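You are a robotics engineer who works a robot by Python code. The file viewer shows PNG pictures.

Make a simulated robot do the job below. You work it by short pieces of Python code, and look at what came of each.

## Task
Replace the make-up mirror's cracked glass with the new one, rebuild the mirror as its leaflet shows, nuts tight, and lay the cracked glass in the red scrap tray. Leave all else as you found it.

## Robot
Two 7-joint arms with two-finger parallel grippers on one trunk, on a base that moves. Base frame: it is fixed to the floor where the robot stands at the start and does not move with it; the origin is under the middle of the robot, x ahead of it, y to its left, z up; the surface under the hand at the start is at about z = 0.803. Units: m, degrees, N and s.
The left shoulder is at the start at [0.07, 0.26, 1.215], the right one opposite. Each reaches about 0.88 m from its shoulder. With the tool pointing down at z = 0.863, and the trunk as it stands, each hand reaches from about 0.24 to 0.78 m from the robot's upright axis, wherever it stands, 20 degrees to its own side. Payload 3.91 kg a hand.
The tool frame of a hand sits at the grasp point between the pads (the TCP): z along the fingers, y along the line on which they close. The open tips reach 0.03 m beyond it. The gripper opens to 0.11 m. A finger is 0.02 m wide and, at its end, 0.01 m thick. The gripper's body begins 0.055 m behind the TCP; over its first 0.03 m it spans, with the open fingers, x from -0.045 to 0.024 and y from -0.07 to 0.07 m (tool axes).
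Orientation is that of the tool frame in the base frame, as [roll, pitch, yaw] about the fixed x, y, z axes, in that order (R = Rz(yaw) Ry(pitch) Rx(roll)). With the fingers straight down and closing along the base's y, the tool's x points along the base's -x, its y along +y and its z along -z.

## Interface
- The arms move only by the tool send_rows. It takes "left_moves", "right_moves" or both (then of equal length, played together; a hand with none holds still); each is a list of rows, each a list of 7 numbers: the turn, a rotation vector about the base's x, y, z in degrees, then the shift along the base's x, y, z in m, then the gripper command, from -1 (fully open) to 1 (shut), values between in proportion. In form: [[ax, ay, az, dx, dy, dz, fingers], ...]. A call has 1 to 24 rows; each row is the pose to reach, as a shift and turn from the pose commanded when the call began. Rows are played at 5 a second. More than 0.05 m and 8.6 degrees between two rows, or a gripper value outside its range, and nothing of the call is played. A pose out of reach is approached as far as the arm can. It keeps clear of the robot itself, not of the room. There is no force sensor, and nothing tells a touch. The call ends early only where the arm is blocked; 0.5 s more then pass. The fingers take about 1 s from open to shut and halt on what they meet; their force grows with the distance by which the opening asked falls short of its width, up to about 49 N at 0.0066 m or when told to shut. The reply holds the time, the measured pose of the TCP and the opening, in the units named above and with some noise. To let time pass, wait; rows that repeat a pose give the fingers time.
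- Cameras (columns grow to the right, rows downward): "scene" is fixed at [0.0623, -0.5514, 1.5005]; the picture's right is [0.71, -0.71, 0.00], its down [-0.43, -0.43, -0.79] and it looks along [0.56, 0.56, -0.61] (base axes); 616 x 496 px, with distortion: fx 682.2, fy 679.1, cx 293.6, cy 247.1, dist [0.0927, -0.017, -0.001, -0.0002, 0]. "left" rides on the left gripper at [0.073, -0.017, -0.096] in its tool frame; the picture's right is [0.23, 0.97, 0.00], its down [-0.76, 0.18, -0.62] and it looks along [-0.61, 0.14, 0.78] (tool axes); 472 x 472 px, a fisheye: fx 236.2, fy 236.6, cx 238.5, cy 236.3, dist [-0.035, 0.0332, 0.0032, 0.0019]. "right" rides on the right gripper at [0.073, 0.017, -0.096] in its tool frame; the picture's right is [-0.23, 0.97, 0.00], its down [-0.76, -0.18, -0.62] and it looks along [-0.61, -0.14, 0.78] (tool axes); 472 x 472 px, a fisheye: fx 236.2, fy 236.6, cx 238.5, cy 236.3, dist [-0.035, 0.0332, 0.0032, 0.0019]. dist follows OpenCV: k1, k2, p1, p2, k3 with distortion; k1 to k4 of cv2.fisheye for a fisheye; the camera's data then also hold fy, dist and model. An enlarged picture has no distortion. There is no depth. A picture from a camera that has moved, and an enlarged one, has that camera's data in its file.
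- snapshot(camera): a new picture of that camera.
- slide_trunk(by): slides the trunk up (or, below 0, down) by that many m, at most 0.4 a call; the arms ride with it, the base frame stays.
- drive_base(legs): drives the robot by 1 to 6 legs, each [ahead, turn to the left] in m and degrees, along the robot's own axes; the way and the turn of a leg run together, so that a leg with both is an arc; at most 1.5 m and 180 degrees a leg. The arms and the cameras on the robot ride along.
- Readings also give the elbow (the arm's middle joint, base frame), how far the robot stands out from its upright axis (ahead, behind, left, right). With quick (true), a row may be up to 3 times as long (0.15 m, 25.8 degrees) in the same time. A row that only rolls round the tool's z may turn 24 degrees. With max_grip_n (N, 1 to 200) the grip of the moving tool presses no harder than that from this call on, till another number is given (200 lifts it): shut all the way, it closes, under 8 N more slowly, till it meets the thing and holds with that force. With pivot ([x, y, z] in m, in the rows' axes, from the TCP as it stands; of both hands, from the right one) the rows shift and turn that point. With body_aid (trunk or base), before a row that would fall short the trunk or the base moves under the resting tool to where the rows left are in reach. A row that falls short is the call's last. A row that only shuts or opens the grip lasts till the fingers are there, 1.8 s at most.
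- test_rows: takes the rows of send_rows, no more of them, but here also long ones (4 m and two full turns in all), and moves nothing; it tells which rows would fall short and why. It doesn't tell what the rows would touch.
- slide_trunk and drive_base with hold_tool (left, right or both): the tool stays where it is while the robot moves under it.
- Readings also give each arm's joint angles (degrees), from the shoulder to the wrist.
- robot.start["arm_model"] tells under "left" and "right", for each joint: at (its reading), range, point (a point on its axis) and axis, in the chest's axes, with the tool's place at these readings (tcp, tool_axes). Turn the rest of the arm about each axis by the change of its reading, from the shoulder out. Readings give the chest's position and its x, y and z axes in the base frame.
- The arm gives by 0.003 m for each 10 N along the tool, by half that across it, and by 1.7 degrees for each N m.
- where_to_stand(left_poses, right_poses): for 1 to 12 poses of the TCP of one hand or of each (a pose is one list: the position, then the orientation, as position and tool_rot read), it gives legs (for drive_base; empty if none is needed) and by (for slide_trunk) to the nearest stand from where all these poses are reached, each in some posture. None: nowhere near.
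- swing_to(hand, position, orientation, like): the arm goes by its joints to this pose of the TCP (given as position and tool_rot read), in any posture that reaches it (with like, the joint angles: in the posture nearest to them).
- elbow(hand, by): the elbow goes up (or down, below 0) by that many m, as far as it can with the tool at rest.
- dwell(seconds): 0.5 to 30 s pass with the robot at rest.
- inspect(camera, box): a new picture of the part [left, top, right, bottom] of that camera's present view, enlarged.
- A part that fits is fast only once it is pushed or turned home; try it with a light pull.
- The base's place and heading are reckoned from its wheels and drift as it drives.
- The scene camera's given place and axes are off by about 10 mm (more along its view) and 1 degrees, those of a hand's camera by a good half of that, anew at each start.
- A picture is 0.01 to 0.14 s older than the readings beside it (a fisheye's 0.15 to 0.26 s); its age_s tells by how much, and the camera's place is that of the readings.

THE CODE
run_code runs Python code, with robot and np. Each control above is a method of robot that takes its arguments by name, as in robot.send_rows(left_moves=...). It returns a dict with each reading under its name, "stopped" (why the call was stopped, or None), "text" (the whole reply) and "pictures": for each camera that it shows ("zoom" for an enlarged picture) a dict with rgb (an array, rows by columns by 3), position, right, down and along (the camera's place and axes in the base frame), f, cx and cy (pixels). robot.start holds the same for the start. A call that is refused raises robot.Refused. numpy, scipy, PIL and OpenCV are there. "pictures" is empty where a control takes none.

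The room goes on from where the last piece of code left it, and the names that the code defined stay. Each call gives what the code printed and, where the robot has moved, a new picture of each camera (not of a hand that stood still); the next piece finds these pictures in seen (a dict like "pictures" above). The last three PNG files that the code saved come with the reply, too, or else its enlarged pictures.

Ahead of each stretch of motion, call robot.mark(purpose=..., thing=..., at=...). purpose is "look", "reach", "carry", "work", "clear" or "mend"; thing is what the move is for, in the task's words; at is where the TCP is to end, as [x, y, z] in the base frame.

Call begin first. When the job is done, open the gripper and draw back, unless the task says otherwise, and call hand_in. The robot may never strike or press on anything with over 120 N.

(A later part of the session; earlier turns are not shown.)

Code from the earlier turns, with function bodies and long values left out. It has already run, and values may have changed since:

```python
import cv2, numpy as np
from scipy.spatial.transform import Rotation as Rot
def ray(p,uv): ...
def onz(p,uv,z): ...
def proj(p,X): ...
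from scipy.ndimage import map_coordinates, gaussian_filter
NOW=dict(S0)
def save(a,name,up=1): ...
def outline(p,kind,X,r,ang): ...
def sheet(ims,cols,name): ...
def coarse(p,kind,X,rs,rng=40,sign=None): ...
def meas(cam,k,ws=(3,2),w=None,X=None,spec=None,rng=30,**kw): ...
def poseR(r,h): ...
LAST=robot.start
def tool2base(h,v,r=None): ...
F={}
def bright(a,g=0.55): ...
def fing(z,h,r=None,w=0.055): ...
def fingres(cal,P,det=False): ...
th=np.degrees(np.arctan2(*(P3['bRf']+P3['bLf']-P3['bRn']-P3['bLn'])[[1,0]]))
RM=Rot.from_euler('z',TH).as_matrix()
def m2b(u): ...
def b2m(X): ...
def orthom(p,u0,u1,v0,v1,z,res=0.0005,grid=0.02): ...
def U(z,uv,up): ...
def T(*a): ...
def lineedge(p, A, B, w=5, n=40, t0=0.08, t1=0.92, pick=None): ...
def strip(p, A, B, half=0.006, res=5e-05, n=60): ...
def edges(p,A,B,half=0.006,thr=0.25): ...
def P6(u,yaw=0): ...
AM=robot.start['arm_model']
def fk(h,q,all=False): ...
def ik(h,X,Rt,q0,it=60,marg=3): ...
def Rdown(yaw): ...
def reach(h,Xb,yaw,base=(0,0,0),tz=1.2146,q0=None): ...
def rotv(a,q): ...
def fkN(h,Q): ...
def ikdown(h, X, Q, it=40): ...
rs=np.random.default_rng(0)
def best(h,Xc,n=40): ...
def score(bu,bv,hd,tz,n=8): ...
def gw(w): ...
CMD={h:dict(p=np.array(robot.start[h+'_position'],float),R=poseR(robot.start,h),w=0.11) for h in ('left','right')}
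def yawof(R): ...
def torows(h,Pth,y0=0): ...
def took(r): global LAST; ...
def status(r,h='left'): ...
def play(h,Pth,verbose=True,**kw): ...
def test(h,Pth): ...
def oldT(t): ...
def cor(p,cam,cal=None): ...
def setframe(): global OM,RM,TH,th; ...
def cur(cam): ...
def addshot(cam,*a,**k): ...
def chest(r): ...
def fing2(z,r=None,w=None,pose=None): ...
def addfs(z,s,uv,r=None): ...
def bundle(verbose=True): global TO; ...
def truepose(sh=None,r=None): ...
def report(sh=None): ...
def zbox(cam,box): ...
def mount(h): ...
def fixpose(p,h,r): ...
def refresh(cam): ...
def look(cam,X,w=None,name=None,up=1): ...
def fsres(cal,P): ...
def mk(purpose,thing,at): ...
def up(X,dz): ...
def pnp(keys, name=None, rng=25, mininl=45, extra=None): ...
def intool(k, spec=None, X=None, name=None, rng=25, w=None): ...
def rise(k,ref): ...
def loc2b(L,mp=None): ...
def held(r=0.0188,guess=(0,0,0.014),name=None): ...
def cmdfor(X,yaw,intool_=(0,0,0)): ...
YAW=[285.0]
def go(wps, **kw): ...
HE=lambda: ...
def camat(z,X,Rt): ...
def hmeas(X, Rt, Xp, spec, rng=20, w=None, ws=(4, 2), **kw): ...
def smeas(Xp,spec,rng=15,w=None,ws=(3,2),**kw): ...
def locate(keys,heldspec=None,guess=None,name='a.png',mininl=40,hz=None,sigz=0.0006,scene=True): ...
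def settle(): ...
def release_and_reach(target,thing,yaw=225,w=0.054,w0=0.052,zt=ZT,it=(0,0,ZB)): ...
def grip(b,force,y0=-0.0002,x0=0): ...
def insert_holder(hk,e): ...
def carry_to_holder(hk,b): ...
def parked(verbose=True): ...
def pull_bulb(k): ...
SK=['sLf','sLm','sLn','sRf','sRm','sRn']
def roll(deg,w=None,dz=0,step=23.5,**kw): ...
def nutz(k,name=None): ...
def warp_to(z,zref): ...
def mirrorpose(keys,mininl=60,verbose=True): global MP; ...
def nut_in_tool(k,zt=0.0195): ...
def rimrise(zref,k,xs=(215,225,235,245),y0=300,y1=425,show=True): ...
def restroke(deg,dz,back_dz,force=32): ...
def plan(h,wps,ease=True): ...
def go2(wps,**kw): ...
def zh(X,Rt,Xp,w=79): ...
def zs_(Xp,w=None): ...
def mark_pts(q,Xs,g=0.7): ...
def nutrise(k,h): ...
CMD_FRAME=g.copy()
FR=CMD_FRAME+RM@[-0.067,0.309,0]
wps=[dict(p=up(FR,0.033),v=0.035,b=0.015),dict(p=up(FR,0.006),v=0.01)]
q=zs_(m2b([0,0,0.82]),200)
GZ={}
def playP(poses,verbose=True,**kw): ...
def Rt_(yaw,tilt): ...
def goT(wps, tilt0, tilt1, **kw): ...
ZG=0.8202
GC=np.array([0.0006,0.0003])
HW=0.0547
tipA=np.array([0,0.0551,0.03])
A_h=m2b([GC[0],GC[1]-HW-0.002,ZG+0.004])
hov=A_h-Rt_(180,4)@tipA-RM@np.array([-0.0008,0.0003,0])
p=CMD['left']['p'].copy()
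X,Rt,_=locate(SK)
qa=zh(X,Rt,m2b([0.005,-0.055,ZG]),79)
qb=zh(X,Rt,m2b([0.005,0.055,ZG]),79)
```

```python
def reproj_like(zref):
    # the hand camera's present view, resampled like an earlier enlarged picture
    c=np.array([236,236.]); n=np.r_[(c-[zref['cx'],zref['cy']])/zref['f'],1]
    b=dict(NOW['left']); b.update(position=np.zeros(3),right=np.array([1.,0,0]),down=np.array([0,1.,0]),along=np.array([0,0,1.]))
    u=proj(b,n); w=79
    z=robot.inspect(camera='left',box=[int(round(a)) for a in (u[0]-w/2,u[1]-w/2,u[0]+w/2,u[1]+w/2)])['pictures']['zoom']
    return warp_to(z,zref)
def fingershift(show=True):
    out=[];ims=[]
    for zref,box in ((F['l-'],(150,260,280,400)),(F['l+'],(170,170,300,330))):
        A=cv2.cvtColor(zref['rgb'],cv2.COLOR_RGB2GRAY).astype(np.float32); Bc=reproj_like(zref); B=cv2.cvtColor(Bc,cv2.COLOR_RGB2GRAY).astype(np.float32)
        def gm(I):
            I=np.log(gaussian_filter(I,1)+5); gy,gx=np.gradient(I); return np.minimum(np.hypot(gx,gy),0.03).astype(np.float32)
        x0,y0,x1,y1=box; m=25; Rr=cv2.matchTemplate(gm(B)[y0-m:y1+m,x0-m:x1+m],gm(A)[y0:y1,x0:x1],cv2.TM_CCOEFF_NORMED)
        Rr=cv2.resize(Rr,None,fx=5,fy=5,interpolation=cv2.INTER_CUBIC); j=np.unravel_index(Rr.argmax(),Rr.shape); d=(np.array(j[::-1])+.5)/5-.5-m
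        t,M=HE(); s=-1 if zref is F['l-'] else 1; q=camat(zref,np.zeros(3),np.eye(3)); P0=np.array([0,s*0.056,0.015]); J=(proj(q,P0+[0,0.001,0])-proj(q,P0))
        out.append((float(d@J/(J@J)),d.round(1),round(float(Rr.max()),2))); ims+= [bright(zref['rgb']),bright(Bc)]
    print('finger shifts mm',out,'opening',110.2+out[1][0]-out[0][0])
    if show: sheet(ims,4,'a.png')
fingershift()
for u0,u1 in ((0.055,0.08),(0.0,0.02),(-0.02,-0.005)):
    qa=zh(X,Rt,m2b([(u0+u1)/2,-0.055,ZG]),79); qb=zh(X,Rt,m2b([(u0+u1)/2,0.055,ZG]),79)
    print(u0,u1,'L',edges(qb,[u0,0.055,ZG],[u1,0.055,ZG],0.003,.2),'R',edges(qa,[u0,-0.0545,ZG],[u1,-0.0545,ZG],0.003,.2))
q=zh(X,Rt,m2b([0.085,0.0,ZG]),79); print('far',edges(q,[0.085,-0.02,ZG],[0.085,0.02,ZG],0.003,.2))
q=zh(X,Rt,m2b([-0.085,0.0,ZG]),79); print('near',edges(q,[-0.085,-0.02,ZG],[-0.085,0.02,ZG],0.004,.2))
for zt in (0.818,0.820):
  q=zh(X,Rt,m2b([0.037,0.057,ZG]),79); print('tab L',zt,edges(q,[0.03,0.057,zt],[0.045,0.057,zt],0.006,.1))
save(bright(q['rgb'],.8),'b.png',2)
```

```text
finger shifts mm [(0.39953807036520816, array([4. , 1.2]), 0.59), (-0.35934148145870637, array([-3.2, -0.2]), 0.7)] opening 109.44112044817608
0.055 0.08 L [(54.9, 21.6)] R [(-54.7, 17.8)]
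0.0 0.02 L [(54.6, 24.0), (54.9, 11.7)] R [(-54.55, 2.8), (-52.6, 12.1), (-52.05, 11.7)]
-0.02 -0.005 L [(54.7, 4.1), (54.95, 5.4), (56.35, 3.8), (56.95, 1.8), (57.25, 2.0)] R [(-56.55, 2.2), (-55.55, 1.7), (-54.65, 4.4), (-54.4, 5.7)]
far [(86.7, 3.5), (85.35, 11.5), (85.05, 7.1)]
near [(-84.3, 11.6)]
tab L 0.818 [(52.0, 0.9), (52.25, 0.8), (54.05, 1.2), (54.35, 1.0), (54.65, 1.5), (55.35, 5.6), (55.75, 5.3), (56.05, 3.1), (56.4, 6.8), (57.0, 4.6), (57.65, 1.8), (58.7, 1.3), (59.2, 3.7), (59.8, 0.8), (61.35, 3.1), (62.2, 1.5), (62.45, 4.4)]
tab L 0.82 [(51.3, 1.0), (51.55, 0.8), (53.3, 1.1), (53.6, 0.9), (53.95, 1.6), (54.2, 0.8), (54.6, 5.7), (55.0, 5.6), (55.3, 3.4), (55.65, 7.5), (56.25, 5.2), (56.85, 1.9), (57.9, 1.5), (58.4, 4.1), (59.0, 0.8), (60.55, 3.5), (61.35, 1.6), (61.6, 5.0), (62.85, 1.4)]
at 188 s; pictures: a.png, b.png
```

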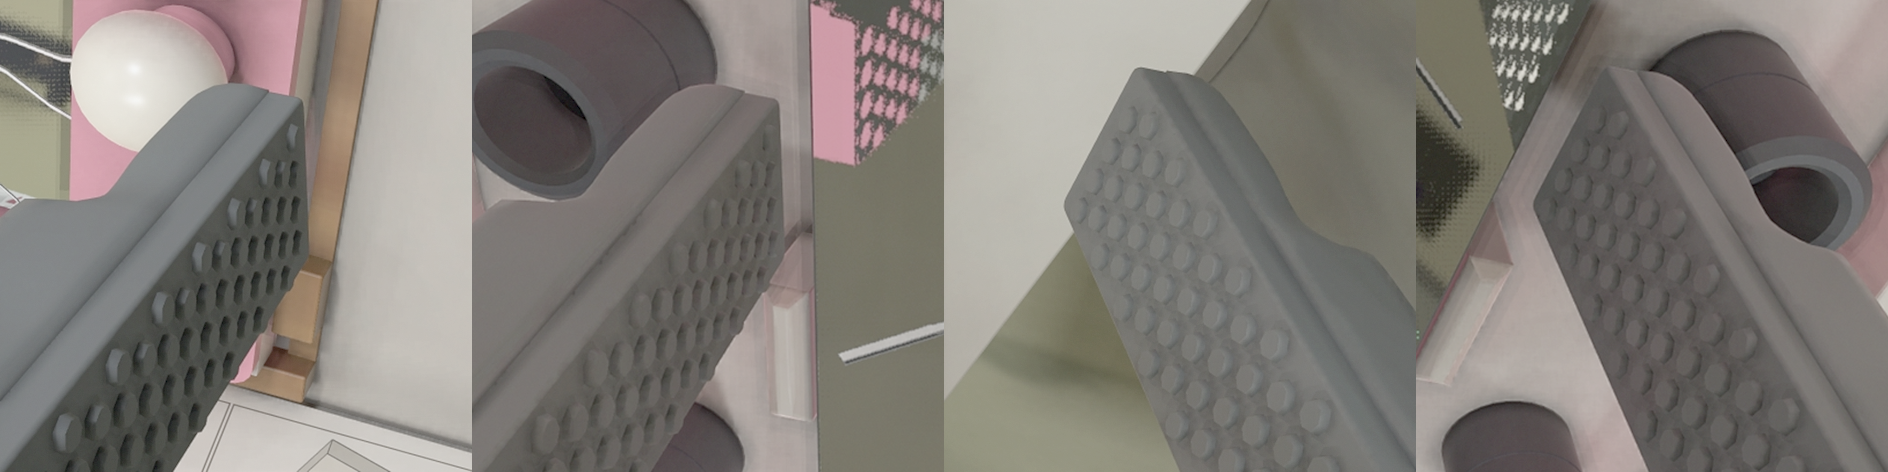

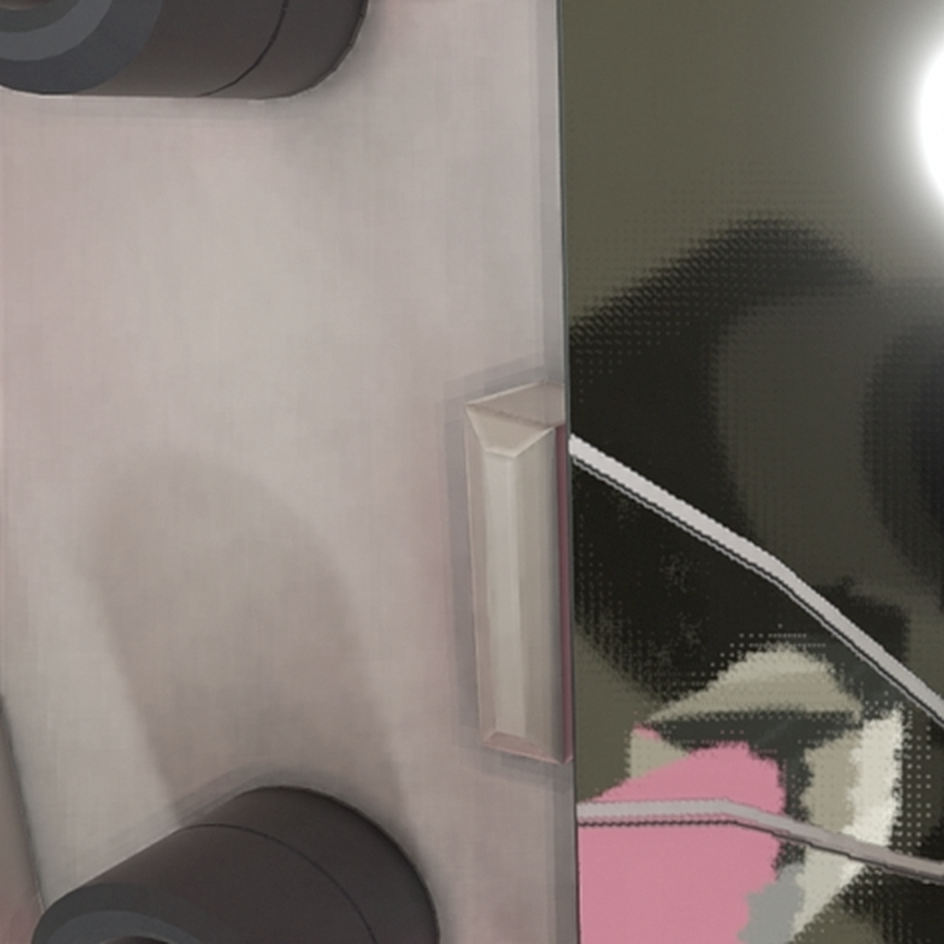

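```python
p,R=CMD['left']['p'].copy(),CMD['left']['R'].copy()
playP([(p,R,0.104),(p,R,0.11)]); settle()
fingershift(False)
```

```text
t 189.4 stop None m [ 0.0032 -0.0049  0.8587] err mm [ 1.6 -1.3  0.7] [-0.1 -0.1 -0.1] w 0.1098 q [80.1, 70.2, -116.8, 110.9, -60.4, -16.8, -20.9] tz 1.2929
finger shifts mm [(-0.00862338838441496, array([-0.2,  0.6]), 0.59), (0.03027250493077686, array([0.2, 0.4]), 0.69)] opening 110.2388958933152
at 189 s; pictures: scene, 688_zoom.png, 689_zoom.png
```

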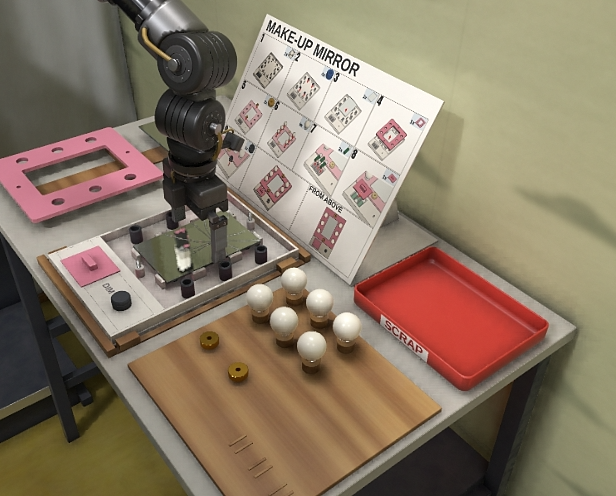

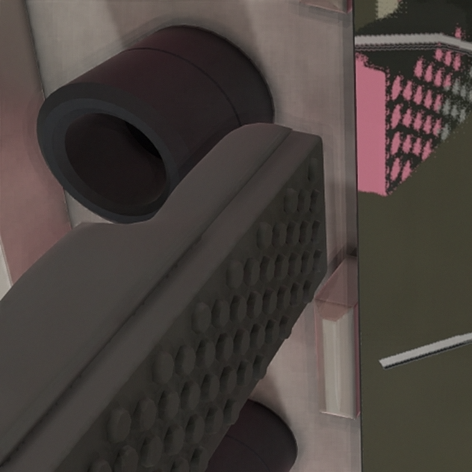

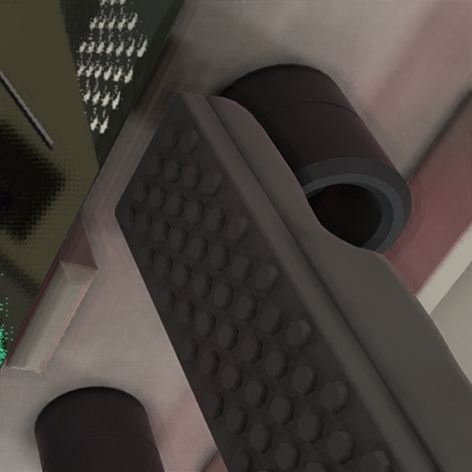

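```python
tipA=np.array([0,0.055,0.03]); tipB=np.array([0,-0.055,0.03])
X,Rt,_=locate(SK); A=b2m(X+Rt@tipA); print('tip A',A,'tip B',b2m(X+Rt@tipB))
YAW[0]=180.1
Ac=b2m(CMD['left']['p']+CMD['left']['R']@tipA); off=A-Ac
def poseA(Am,tilt,w=0.11): 
    R=Rt_(YAW[0],tilt); return (m2b(np.array(Am)-off)-R@tipA,R,w)
mk('reach','cracked glass',poseA([0.0005,-0.0543,ZG-0.0045],0)[0])
playP([poseA([0.0007,-0.0566,ZG+0.0015],4),poseA([0.0005,-0.0563,ZG-0.002],4),poseA([0.0005,-0.0553,ZG-0.0042],4),poseA([0.0005,-0.0549,ZG-0.0045],4),poseA([0.0005,-0.0548,ZG-0.0045],4)]); settle()
def glassedges(X,Rt,zg=ZG,u=(0.055,0.08),c=0.0):
    qa=zh(X,Rt,m2b([np.mean(u),c-0.055,zg]),79); qb=zh(X,Rt,m2b([np.mean(u),c+0.055,zg]),79)
    L=max(edges(qb,[u[0],c+0.055,zg],[u[1],c+0.055,zg],0.003,.2),key=lambda a:a[1])[0]; R=max(edges(qa,[u[0],c-0.0545,zg],[u[1],c-0.0545,zg],0.003,.2),key=lambda a:a[1])[0]
    return L,R
X,Rt,_=locate(SK); print('tip A',b2m(X+Rt@tipA)*1e3,'tip B',b2m(X+Rt@tipB)*1e3,'glass',glassedges(X,Rt))
qa=zh(X,Rt,m2b([0.005,-0.055,ZG]),50); qb=zh(X,Rt,m2b([0.005,0.055,ZG]),50)
sheet([bright(qb['rgb'],.6),bright(qa['rgb'],.6)],2,'b.png')
```

```text
loc ['sLf', 'sLm', 'sLn', 'sRf', 'sRm', 'sRn']   res 0.6 true-cmd [0.  0.5 0. ] rot [-0.16 -0.02 -0.18] held None
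tip A [ 0.0013 -0.0562  0.8244] tip B [0.0016 0.0535 0.8318]
t 190.5 stop None m [ 0.0011 -0.0031  0.8495] err mm [ 0.5 -0.8  0.2] [-0.1  0.  -0.3] w 0.1098 q [78.8, 69.8, -117.0, 110.0, -59.0, -17.2, -21.6] tz 1.2929
loc ['sLf', 'sLm', 'sRf', 'sRm']   res 0.4 true-cmd [-0.5 -0.2  0.3] rot [-0.14  0.01 -0.35] held None
tip A [ -0.1801 -55.5031 815.9385] tip B [  0.2951  54.2469 823.3349] glass (54.9, -54.7)
at 191 s; pictures: scene, left, a.png, b.png
```

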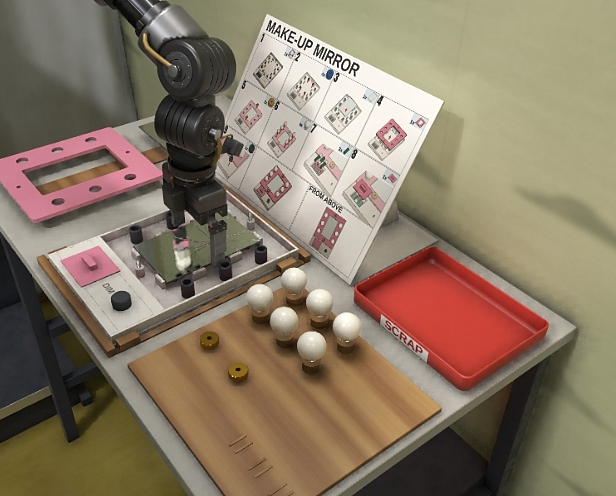

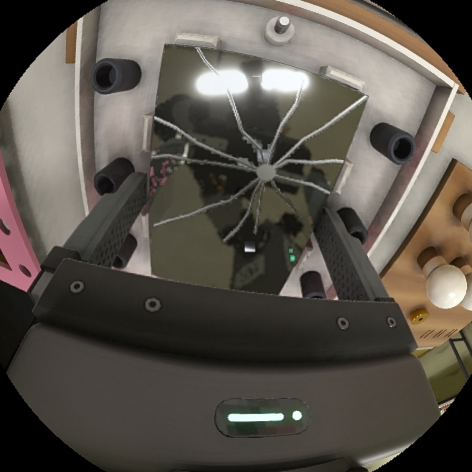

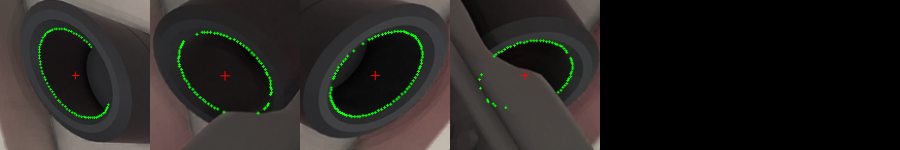

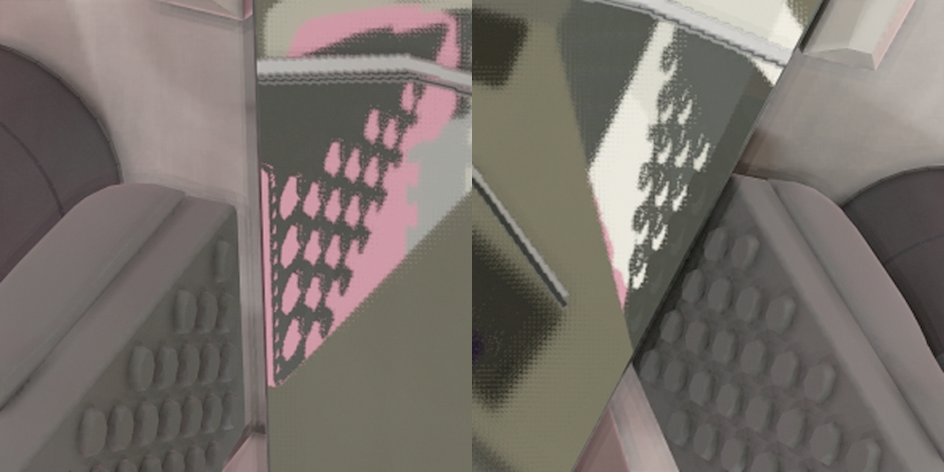

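```python
A=b2m(X+Rt@tipA); Ac=b2m(CMD['left']['p']+CMD['left']['R']@tipA); off=A-Ac
YAW[0]=180.35
playP([poseA([0.0003,-0.0549,ZG-0.0044],3.6),poseA([0.0004,-0.0543,ZG-0.0045],3.2),poseA([0.0004,-0.0542,ZG-0.0045],3.1)]); settle()
X,Rt,_=locate(SK); print('tip A',b2m(X+Rt@tipA)*1e3,'tip B',b2m(X+Rt@tipB)*1e3,'glass',glassedges(X,Rt))
qa=zh(X,Rt,m2b([0.005,-0.055,ZG]),50); qb=zh(X,Rt,m2b([0.005,0.055,ZG]),50)
sheet([bright(qb['rgb'],.6),bright(qa['rgb'],.6)],2,'b.png')
```

```text
t 191.2 stop None m [ 0.0031 -0.0009  0.8488] err mm [ 2.2 -0.7  0.6] [-0.2 -0.2 -0. ] w 0.1098 q [78.4, 70.6, -116.8, 109.8, -57.8, -16.9, -22.4] tz 1.2929
loc ['sLf', 'sLm', 'sRf', 'sRm']   res 0.8 true-cmd [-1.1 -0.8  0.9] rot [0.19 0.07 0.06] held None
tip A [  0.1303 -54.5928 815.9795] tip B [ -0.6486  55.2235 822.286 ] glass (55.55, -54.05)
at 191 s; pictures: scene, a.png, b.png
```

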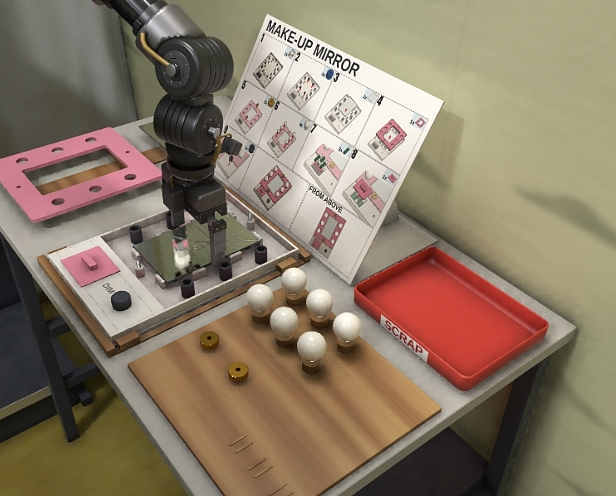

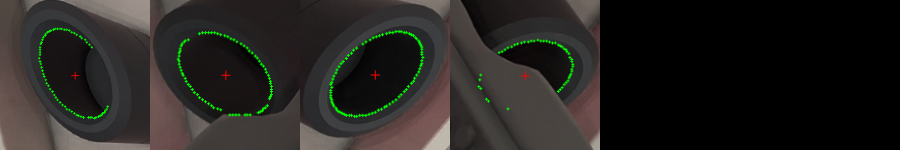

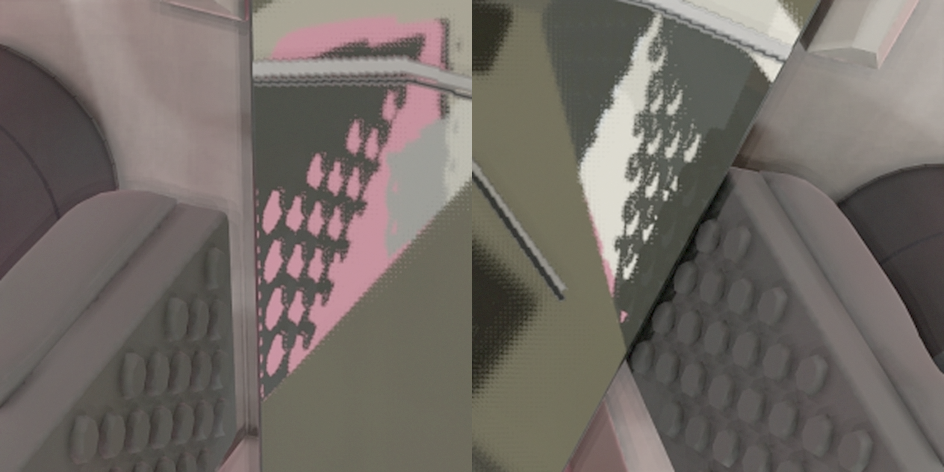

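```python
YAW[0]=180.15
playP([poseA([0.0005,-0.0542,ZG-0.0045],2.4),poseA([0.0006,-0.0542,ZG-0.0045],1.6),poseA([0.0006,-0.0543,ZG-0.0045],0.7),poseA([0.0006,-0.0545,ZG-0.0045],0.05),poseA([0.0006,-0.0545,ZG-0.0045],0)]); settle()
X,Rt,_=locate(SK); print('tip A',b2m(X+Rt@tipA)*1e3,'tip B',b2m(X+Rt@tipB)*1e3,'glass',glassedges(X,Rt))
qa=zh(X,Rt,m2b([0.005,-0.055,ZG]),50); qb=zh(X,Rt,m2b([0.005,0.055,ZG]),50)
sheet([bright(qb['rgb'],.6),bright(qa['rgb'],.6)],2,'b.png')
save(bright(zs_(m2b([0,0,0.82]),130)['rgb'],.8),'c.png',1.5)
```

```text
t 192.4 stop None m [ 0.0014 -0.0007  0.847 ] err mm [-0.1 -1.5  1.7] [ 0.2 -0.1 -0.1] w 0.1098 q [77.6, 72.4, -116.5, 109.6, -54.5, -15.8, -25.6] tz 1.2928
loc ['sLf', 'sLm', 'sRf', 'sRm']   res 1.1 true-cmd [-0.5 -0.2  1.3] rot [ 0.28 -0.13 -0.07] held None
tip A [  0.8805 -54.2126 816.327 ] tip B [  0.7299  55.786  816.8632] glass (55.9, -53.75)
at 192 s; pictures: scene, a.png, b.png, c.png
```

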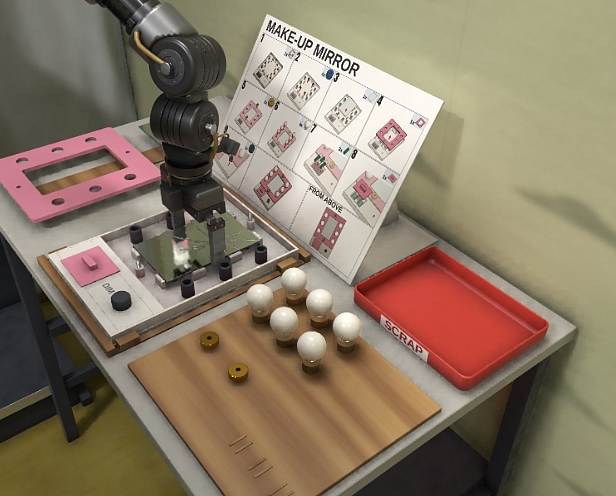

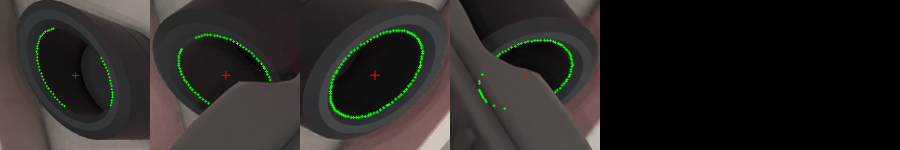

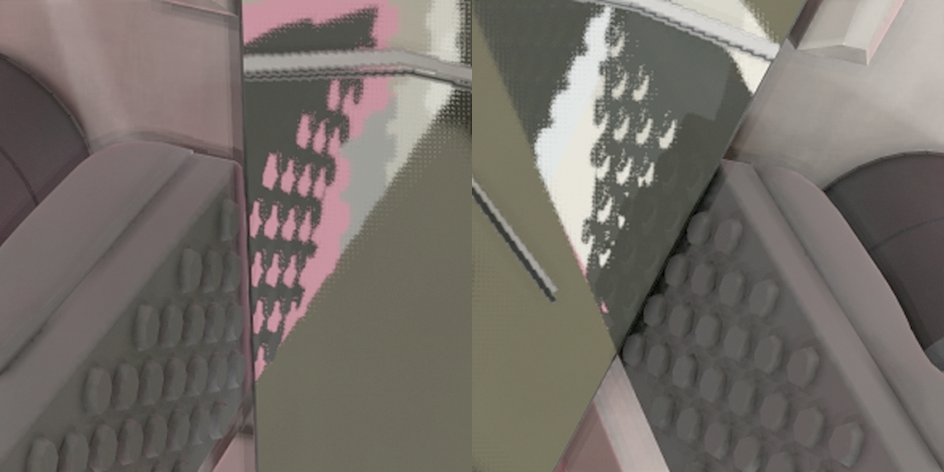

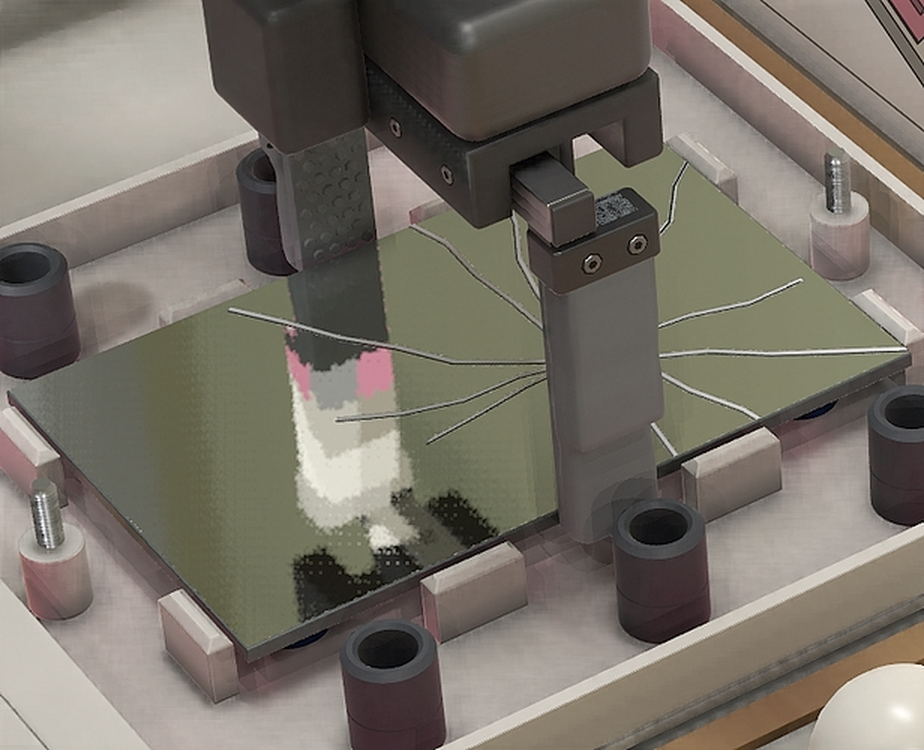

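```python
p,R=CMD['left']['p']+RM@[0,-0.0004,-0.0003],CMD['left']['R'].copy()
mk('carry','cracked glass',up(p,0.03))
playP([(p,R,0.0)],max_grip_n=28); settle()
X,Rt,_=locate(SK); print('tip A',b2m(X+Rt@tipA)*1e3,'tip B',b2m(X+Rt@tipB)*1e3,'glass',glassedges(X,Rt)); zgt=X[2]-ZG; print('glass top in tool',zgt)
go([dict(p=up(p,0.008),v=0.004),dict(p=up(p,0.03),v=0.012)]); settle()
save(bright(zs_(m2b([0,0,0.835]),200)['rgb'],.8),'c.png',1.5)
qt=zs_(m2b([0.22,-0.325,0.815]),215); save(bright(qt['rgb'],.8),'b.png',1.5)
```

```text
t 193.1 stop None m [ 0.0013 -0.0007  0.8466] err mm [-0.2 -1.1  1.6] [ 0.2 -0.1 -0. ] w 0.1095 q [77.4, 72.5, -116.4, 109.5, -54.3, -15.8, -25.8] tz 1.2929
loc ['sLf', 'sLm', 'sRf', 'sRm']   res 0.4 true-cmd [-0.5  0.2  1. ] rot [ 0.   -0.06 -0.13] held None
tip A [  0.7808 -54.3265 815.9677] tip B [  0.7332  55.6735 815.97  ] glass (55.7, -53.85)
glass top in tool 0.025768855567659954
t 194.5 stop None m [ 0.0012 -0.0005  0.8754] err mm [-0.3 -0.9  0.4] [ 0.1 -0.1 -0. ] w 0.1095 q [80.9, 74.7, -114.4, 113.2, -59.9, -14.9, -23.6] tz 1.2929
at 194 s; pictures: scene, left, a.png, c.png, b.png
```

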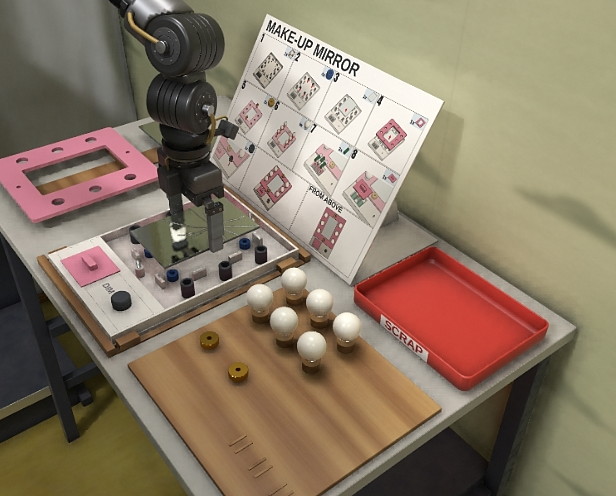

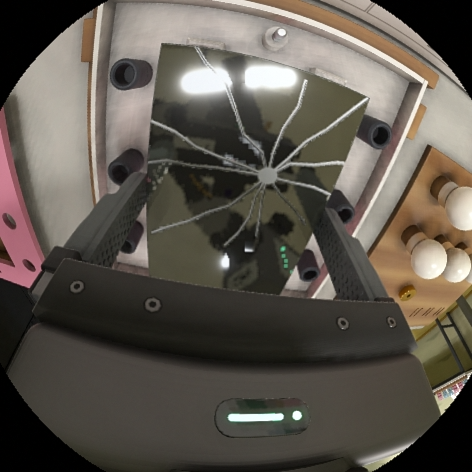

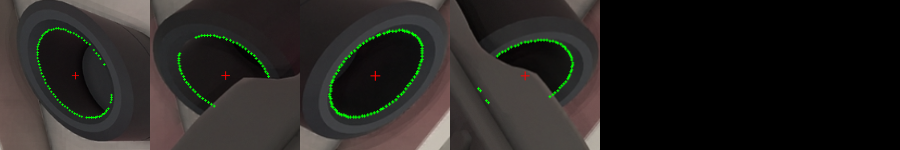

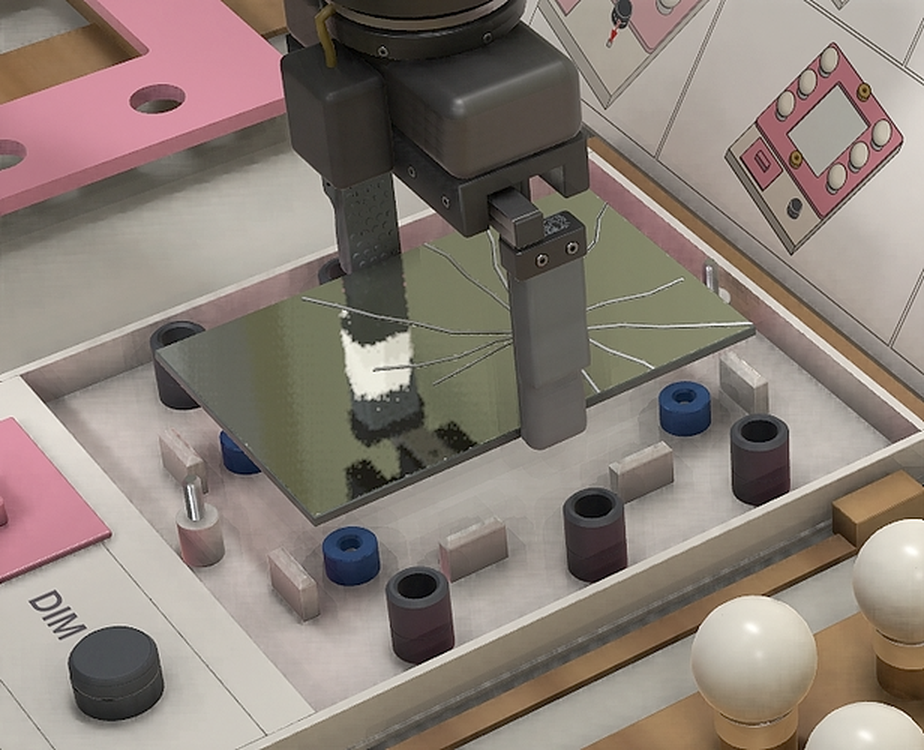

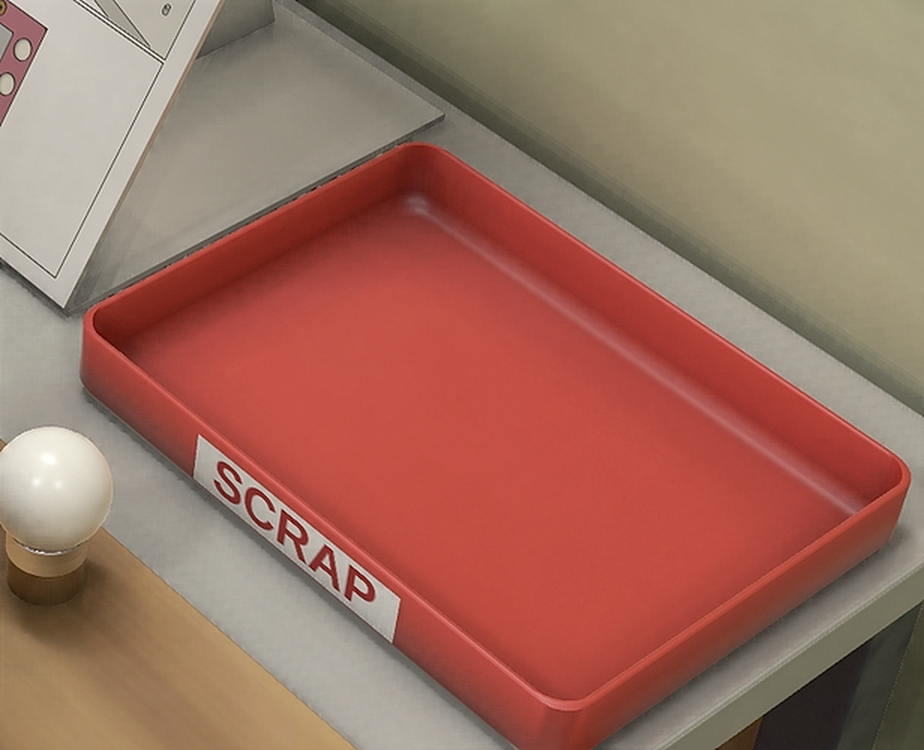

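```python
def px(q,uv,up_=1.5): return (np.array(uv,float)+.5)/up_-.5
b0=onz(qt,px(qt,(81,383)),0.8035); print(b2m(b0))
d=ray(qt,px(qt,(84,318)))[0]; o=qt['position']; t=((b0-o)[:2]@d[:2])/(d[:2]@d[:2]); zr=(o+t*d)[2]; print('rim z',zr)
b1=onz(qt,px(qt,(891,541)),0.8035); d=ray(qt,px(qt,(909,476)))[0]; t=((b1-o)[:2]@d[:2])/(d[:2]@d[:2]); print(b2m(b1),(o+t*d)[2])
for nm,uv in dict(near=(300,497),near2=(500,672),right=(750,590),far=(660,292),left=(250,226)).items(): print(nm,b2m(onz(qt,px(qt,uv),zr)))
print('leaflet corner',b2m(onz(qt,px(qt,(68,312)),0.804)))
```

```text
[ 0.1223 -0.2408  0.8035]
rim z 0.8330377470448677
[ 0.2823 -0.4534  0.8035] 0.832338856277546
near [ 0.1204 -0.3442  0.833 ]
near2 [ 0.1166 -0.4313  0.833 ]
right [ 0.2018 -0.4543  0.833 ]
far [ 0.287  -0.3472  0.833 ]
left [ 0.1997 -0.2386  0.833 ]
leaflet corner [ 0.1422 -0.211   0.804 ]
at 194 s; pictures: none, as the robot has not moved
```

```python
TC=np.array([0.2025,-0.3455])
im=bright(qt['rgb'],.8).copy()
def poly(im,q,pts_,col): cv2.polylines(im,[np.round(proj(q,m2b(pts_))).astype(np.int32)],True,col,1)
rect=lambda c,a,b,z: np.array([[c[0]+s*a,c[1]+t*b,z] for s,t in ((1,1),(1,-1),(-1,-1),(-1,1))])
poly(im,qt,rect([0.2035,-0.3465],0.0835,0.1085,0.833),(0,255,0)); poly(im,qt,rect(TC,0.0547,0.085,0.807),(0,255,255)); poly(im,qt,rect(TC,0.07,0.01,0.833),(255,255,0))
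save(im,'a.png',1.5)
p=CMD['left']['p'].copy(); dn=cmdfor(m2b([*TC,0.8357]),90)
wps=[dict(p=up(p,0.04),v=0.025,b=0.02),dict(p=m2b([0.015,-0.19,0.918]),yaw=130,v=0.035,b=0.06),dict(p=m2b([0.09,-0.345,0.915]),yaw=95,v=0.035,b=0.06),dict(p=[dn[0],dn[1],0.895],yaw=90,v=0.03,b=0.015),dict(p=up(dn,0.012),v=0.015)]
go(wps+[dict(p=dn)],dry=True)
```

```text
21 rows
left hand would fall short: row 17, 18, 19, 20, 21 (row 17: joint 3 at its end (1 is at the shoulder); short by 0.008 m and 0.0 degrees; another posture of the arm reaches the last pose; with body_aid the robot looks for a place from which the rows are in reach)
at 194 s; pictures: scene, a.png
```

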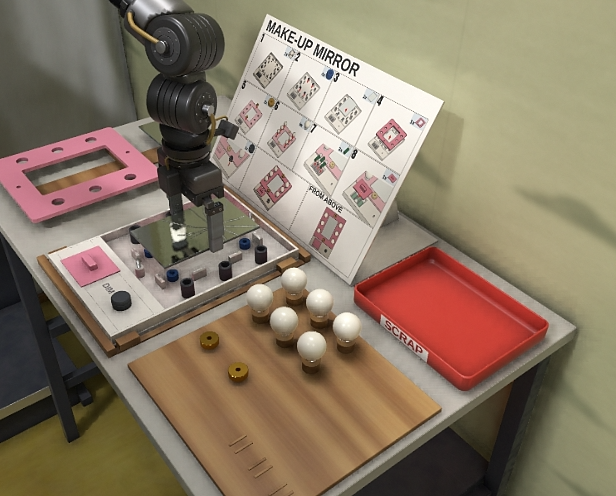

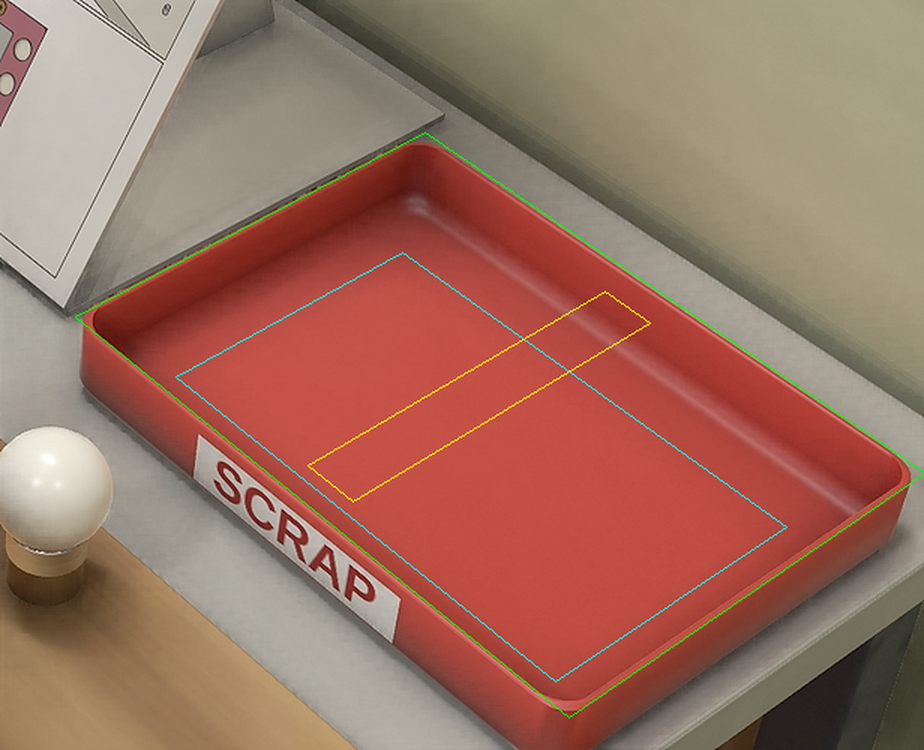

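```python
cp,cR=chest(LAST); qn=np.array(LAST['left_joint angles'])
def branch(Xb,tz,n=60):
    Q=np.c_[rs.uniform(50,110,n),rs.uniform(0,100,n),-rs.uniform(70,145,n),rs.uniform(30,120,n),rs.uniform(-75,-10,n),rs.uniform(-20,40,n),np.zeros(n)]
    Qs,e,el,R=ikdown('left',np.tile(cR.T@(Xb-[cp[0],cp[1],tz]),(n,1)),Q); rg=np.array(AM['left']['range'])
    mg=np.minimum(Qs-rg[:,0],rg[:,1]-Qs)[:,:6].min(1); mg[(e>0.002)|(Qs[:,2]>-30)|(Qs[:,3]<0)]=-99; j=mg.argmax(); return round(mg[j]),Qs[j,:6].round(0)
for tz in (1.29,1.26,1.23,1.20,1.17):
    print(tz,'tray',branch(m2b([*TC,0.836]),tz),branch(m2b([*TC,0.895]),tz),'new',branch(m2b([0.156,0.31,0.85]),tz),branch(m2b([0.156,0.31,0.9]),tz),'mid',branch(m2b([0,0,0.85]),tz),branch(m2b([0,0,0.915]),tz))
```

```text
1.29 tray (-16, array([  74.,    2., -163.,   15.,  -29.,   55.])) (1, array([  82.,    4., -146.,   20.,  -53.,   47.])) new (18, array([  62.,   64., -129.,   20.,  -40.,   49.])) (22, array([  73.,   68., -125.,   24.,  -56.,   41.])) mid (29, array([  80.,   73., -118.,  111.,  -55.,  -15.])) (20, array([  98.,   76., -126.,  118.,  -64.,  -11.]))
1.26 tray (-6, array([  79.,    3., -153.,   19.,  -43.,   51.])) (7, array([  85.,    5., -140.,   22.,  -61.,   43.])) new (21, array([  68.,   66., -126.,   23.,  -51.,   44.])) (21, array([  81.,   70., -126.,   26.,  -63.,   37.])) mid (25, array([  88.,   75., -122.,  114.,  -59.,  -14.])) (16, array([ 107.,   77., -130.,  121.,  -68.,   -9.]))
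1.23 tray (1, array([  82.,    4., -146.,   21.,  -53.,   46.])) (12, array([  88.,    5., -135.,   22.,  -67.,   40.])) new (22, array([  75.,   68., -124.,   24.,  -59.,   40.])) (17, array([  90.,   72., -130.,   29.,  -67.,   34.])) mid (21, array([  97.,   76., -126.,  118.,  -63.,  -12.])) (12, array([ 117.,   77., -135.,  124.,  -72.,   -5.]))
1.2 tray (7, array([  85.,    5., -140.,   22.,  -61.,   43.])) (14, array([  92.,    7., -133.,   28.,  -69.,   38.])) new (19, array([  84.,   71., -128.,   28.,  -64.,   36.])) (12, array([  98.,   72., -135.,   30.,  -72.,   33.])) mid (16, array([ 104.,   77., -128.,  121.,  -68.,   -9.])) (8, array([ 125.,   78., -137.,  125.,  -76.,   -1.]))
1.17 tray (12, array([  88.,    5., -135.,   22.,  -67.,   40.])) (14, array([  96.,    8., -133.,   32.,  -70.,   38.])) new (14, array([  92.,   72., -131.,   29.,  -70.,   33.])) (7, array([ 105.,   71., -138.,   28.,  -77.,   32.])) mid (13, array([ 115.,   78., -133.,  123.,  -71.,   -6.])) (5, array([ 135.,   77., -141.,  127.,  -79.,    3.]))
at 194 s; pictures: none, as the robot has not moved
```

```python
mk('carry','cracked glass',dn)
r=robot.slide_trunk(by=-0.09,hold_tool='left'); took(r); status(r); print(r['text'])
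go(wps+[dict(p=dn)],dry=True)
```

```text
t 196.5 stop None m [0.0024 0.0004 0.8757] err mm [ 1.1 -0.2  0.7] [ 0.1 -0.1 -0. ] w 0.1095 q [95.4, 79.4, -110.8, 122.0, -76.3, -7.4, -17.1] tz 1.2017
time_s: 196.5
left_position: [0.5798, 0.1539, 0.8757]
left_tool_rot: [-179.9, -0.1, -8.3]
left_gripper_width: 0.1095
left_joint angles: [95.4, 79.4, -110.8, 122.0, -76.3, -7.4, -17.1]
left_elbow: [0.5319, 0.3732, 1.1999]
right_position: [0.0114, -0.5039, 0.9253]
right_tool_rot: [-179.9, 0.1, 100.4]
right_gripper_width: 0.1099
right_joint angles: [115.8, 62.9, -129.1, 141.9, -71.4, -5.1, -155.9]
right_elbow: [-0.1805, -0.6097, 1.2703]
trunk travel left (down, up): [-0.714, 0.226]
robot x, y, heading: [0.0031, 0.0004, -39.4]
stands out: [0.425, 0.284, 0.7, 0.66]
chest position: [0.0001, 0.0008, 1.2017]
chest axes: [[0.7692, -0.639, -0.0001], [0.639, 0.7692, -0.0002], [0.0002, 0.0001, 1.0]]
21 rows
every row is in reach
at 196 s; pictures: scene, right
```

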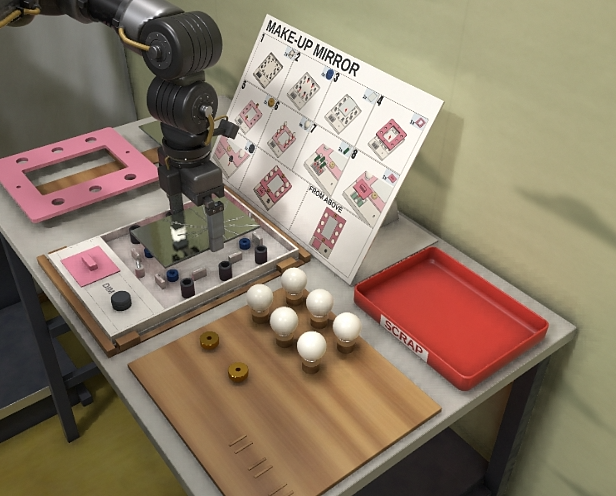

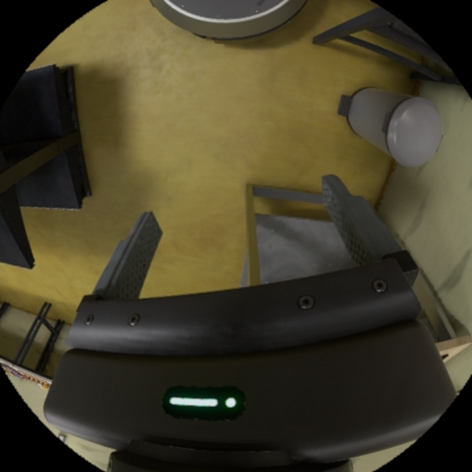

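```python
wps[-1]=dict(p=up(dn,0.036),v=0.015); wps[-2]['p'][2]=0.905
go(wps); settle()
qt2=zs_(m2b([0.2,-0.335,0.83]),215); im=bright(qt2['rgb'],.8).copy(); poly(im,qt2,rect(TC,0.0547,0.085,0.8357+0.036-0.0258),(0,255,255)); save(im,'a.png',1.5)
```

```text
t 200.9 stop None m [ 0.204  -0.3466  0.872 ] err mm [ 0.6 -0.9  0.3] [ 0.1 -0.   0.1] w 0.1095 q [91.0, 7.1, -139.5, 30.6, -60.4, 41.4, -114.2] tz 1.202
at 201 s; pictures: scene, left, a.png
```

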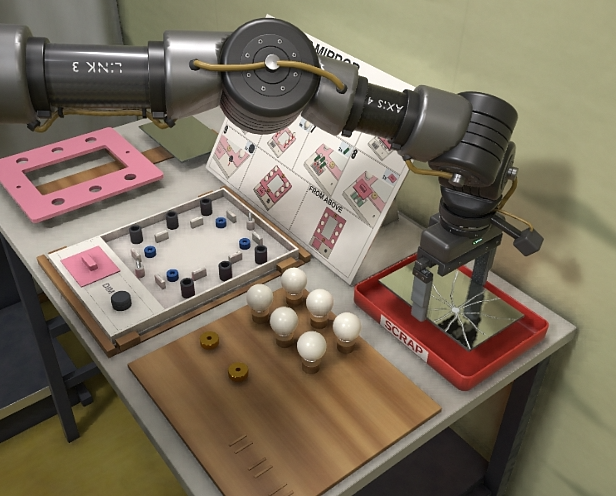

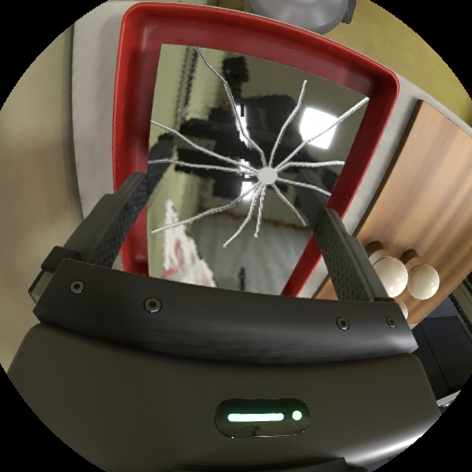

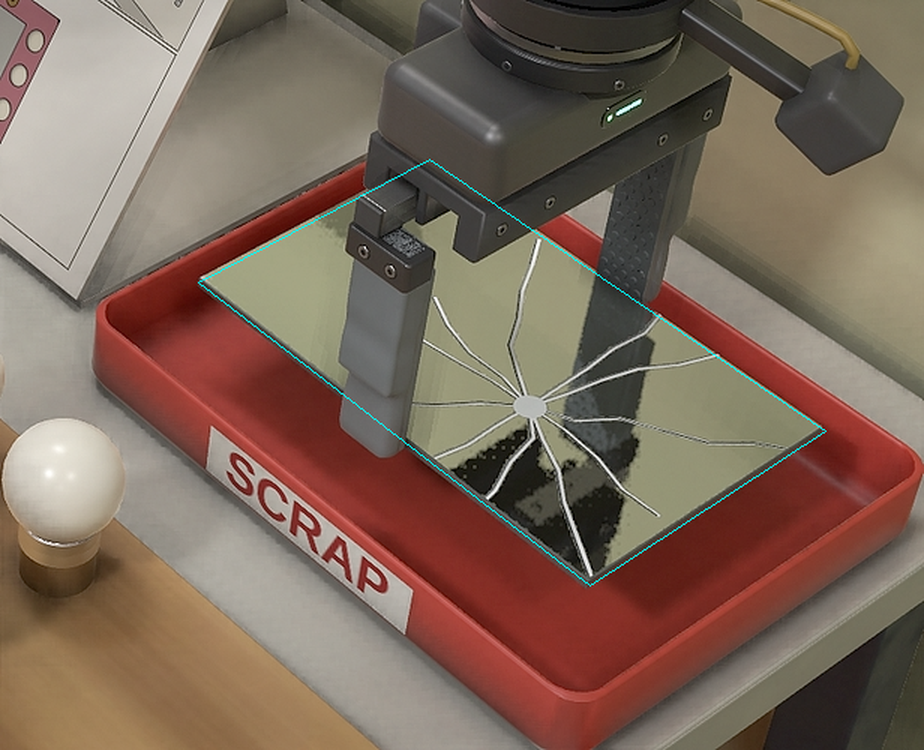

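```python
go([dict(p=up(dn,0.008),v=0.012),dict(p=dn,v=0.004)]); settle()
z0=zs_(m2b([0.2,-0.40,0.81]),102)
p,R=CMD['left']['p'].copy(),CMD['left']['R'].copy()
mk('clear','cracked glass',p)
playP([(p,R,0.11)]); settle()
z1=zs_(m2b([0.2,-0.40,0.81]),102)
sheet([bright(z0['rgb'],.8),bright(z1['rgb'],.8)],2,'a.png'); fingershift(False)
```

```text
t 202.5 stop None m [ 0.2027 -0.3468  0.8357] err mm [-0.8 -0.9  0. ] [0.1 0.1 0.1] w 0.1095 q [86.4, 5.3, -143.5, 25.8, -55.4, 44.3, -111.8] tz 1.202
t 203.0 stop None m [ 0.2029 -0.3469  0.8356] err mm [-0.6 -1.1 -0.1] [-0.  -0.   0.1] w 0.1101 q [86.3, 5.2, -143.9, 25.5, -55.1, 44.7, -111.6] tz 1.202
finger shifts mm [(0.048210908952044614, array([0.4, 0.6]), 0.44), (0.05651215187982075, array([0.4, 0.6]), 0.71)] opening 110.20830124292777
at 203 s; pictures: scene, left, a.png
```

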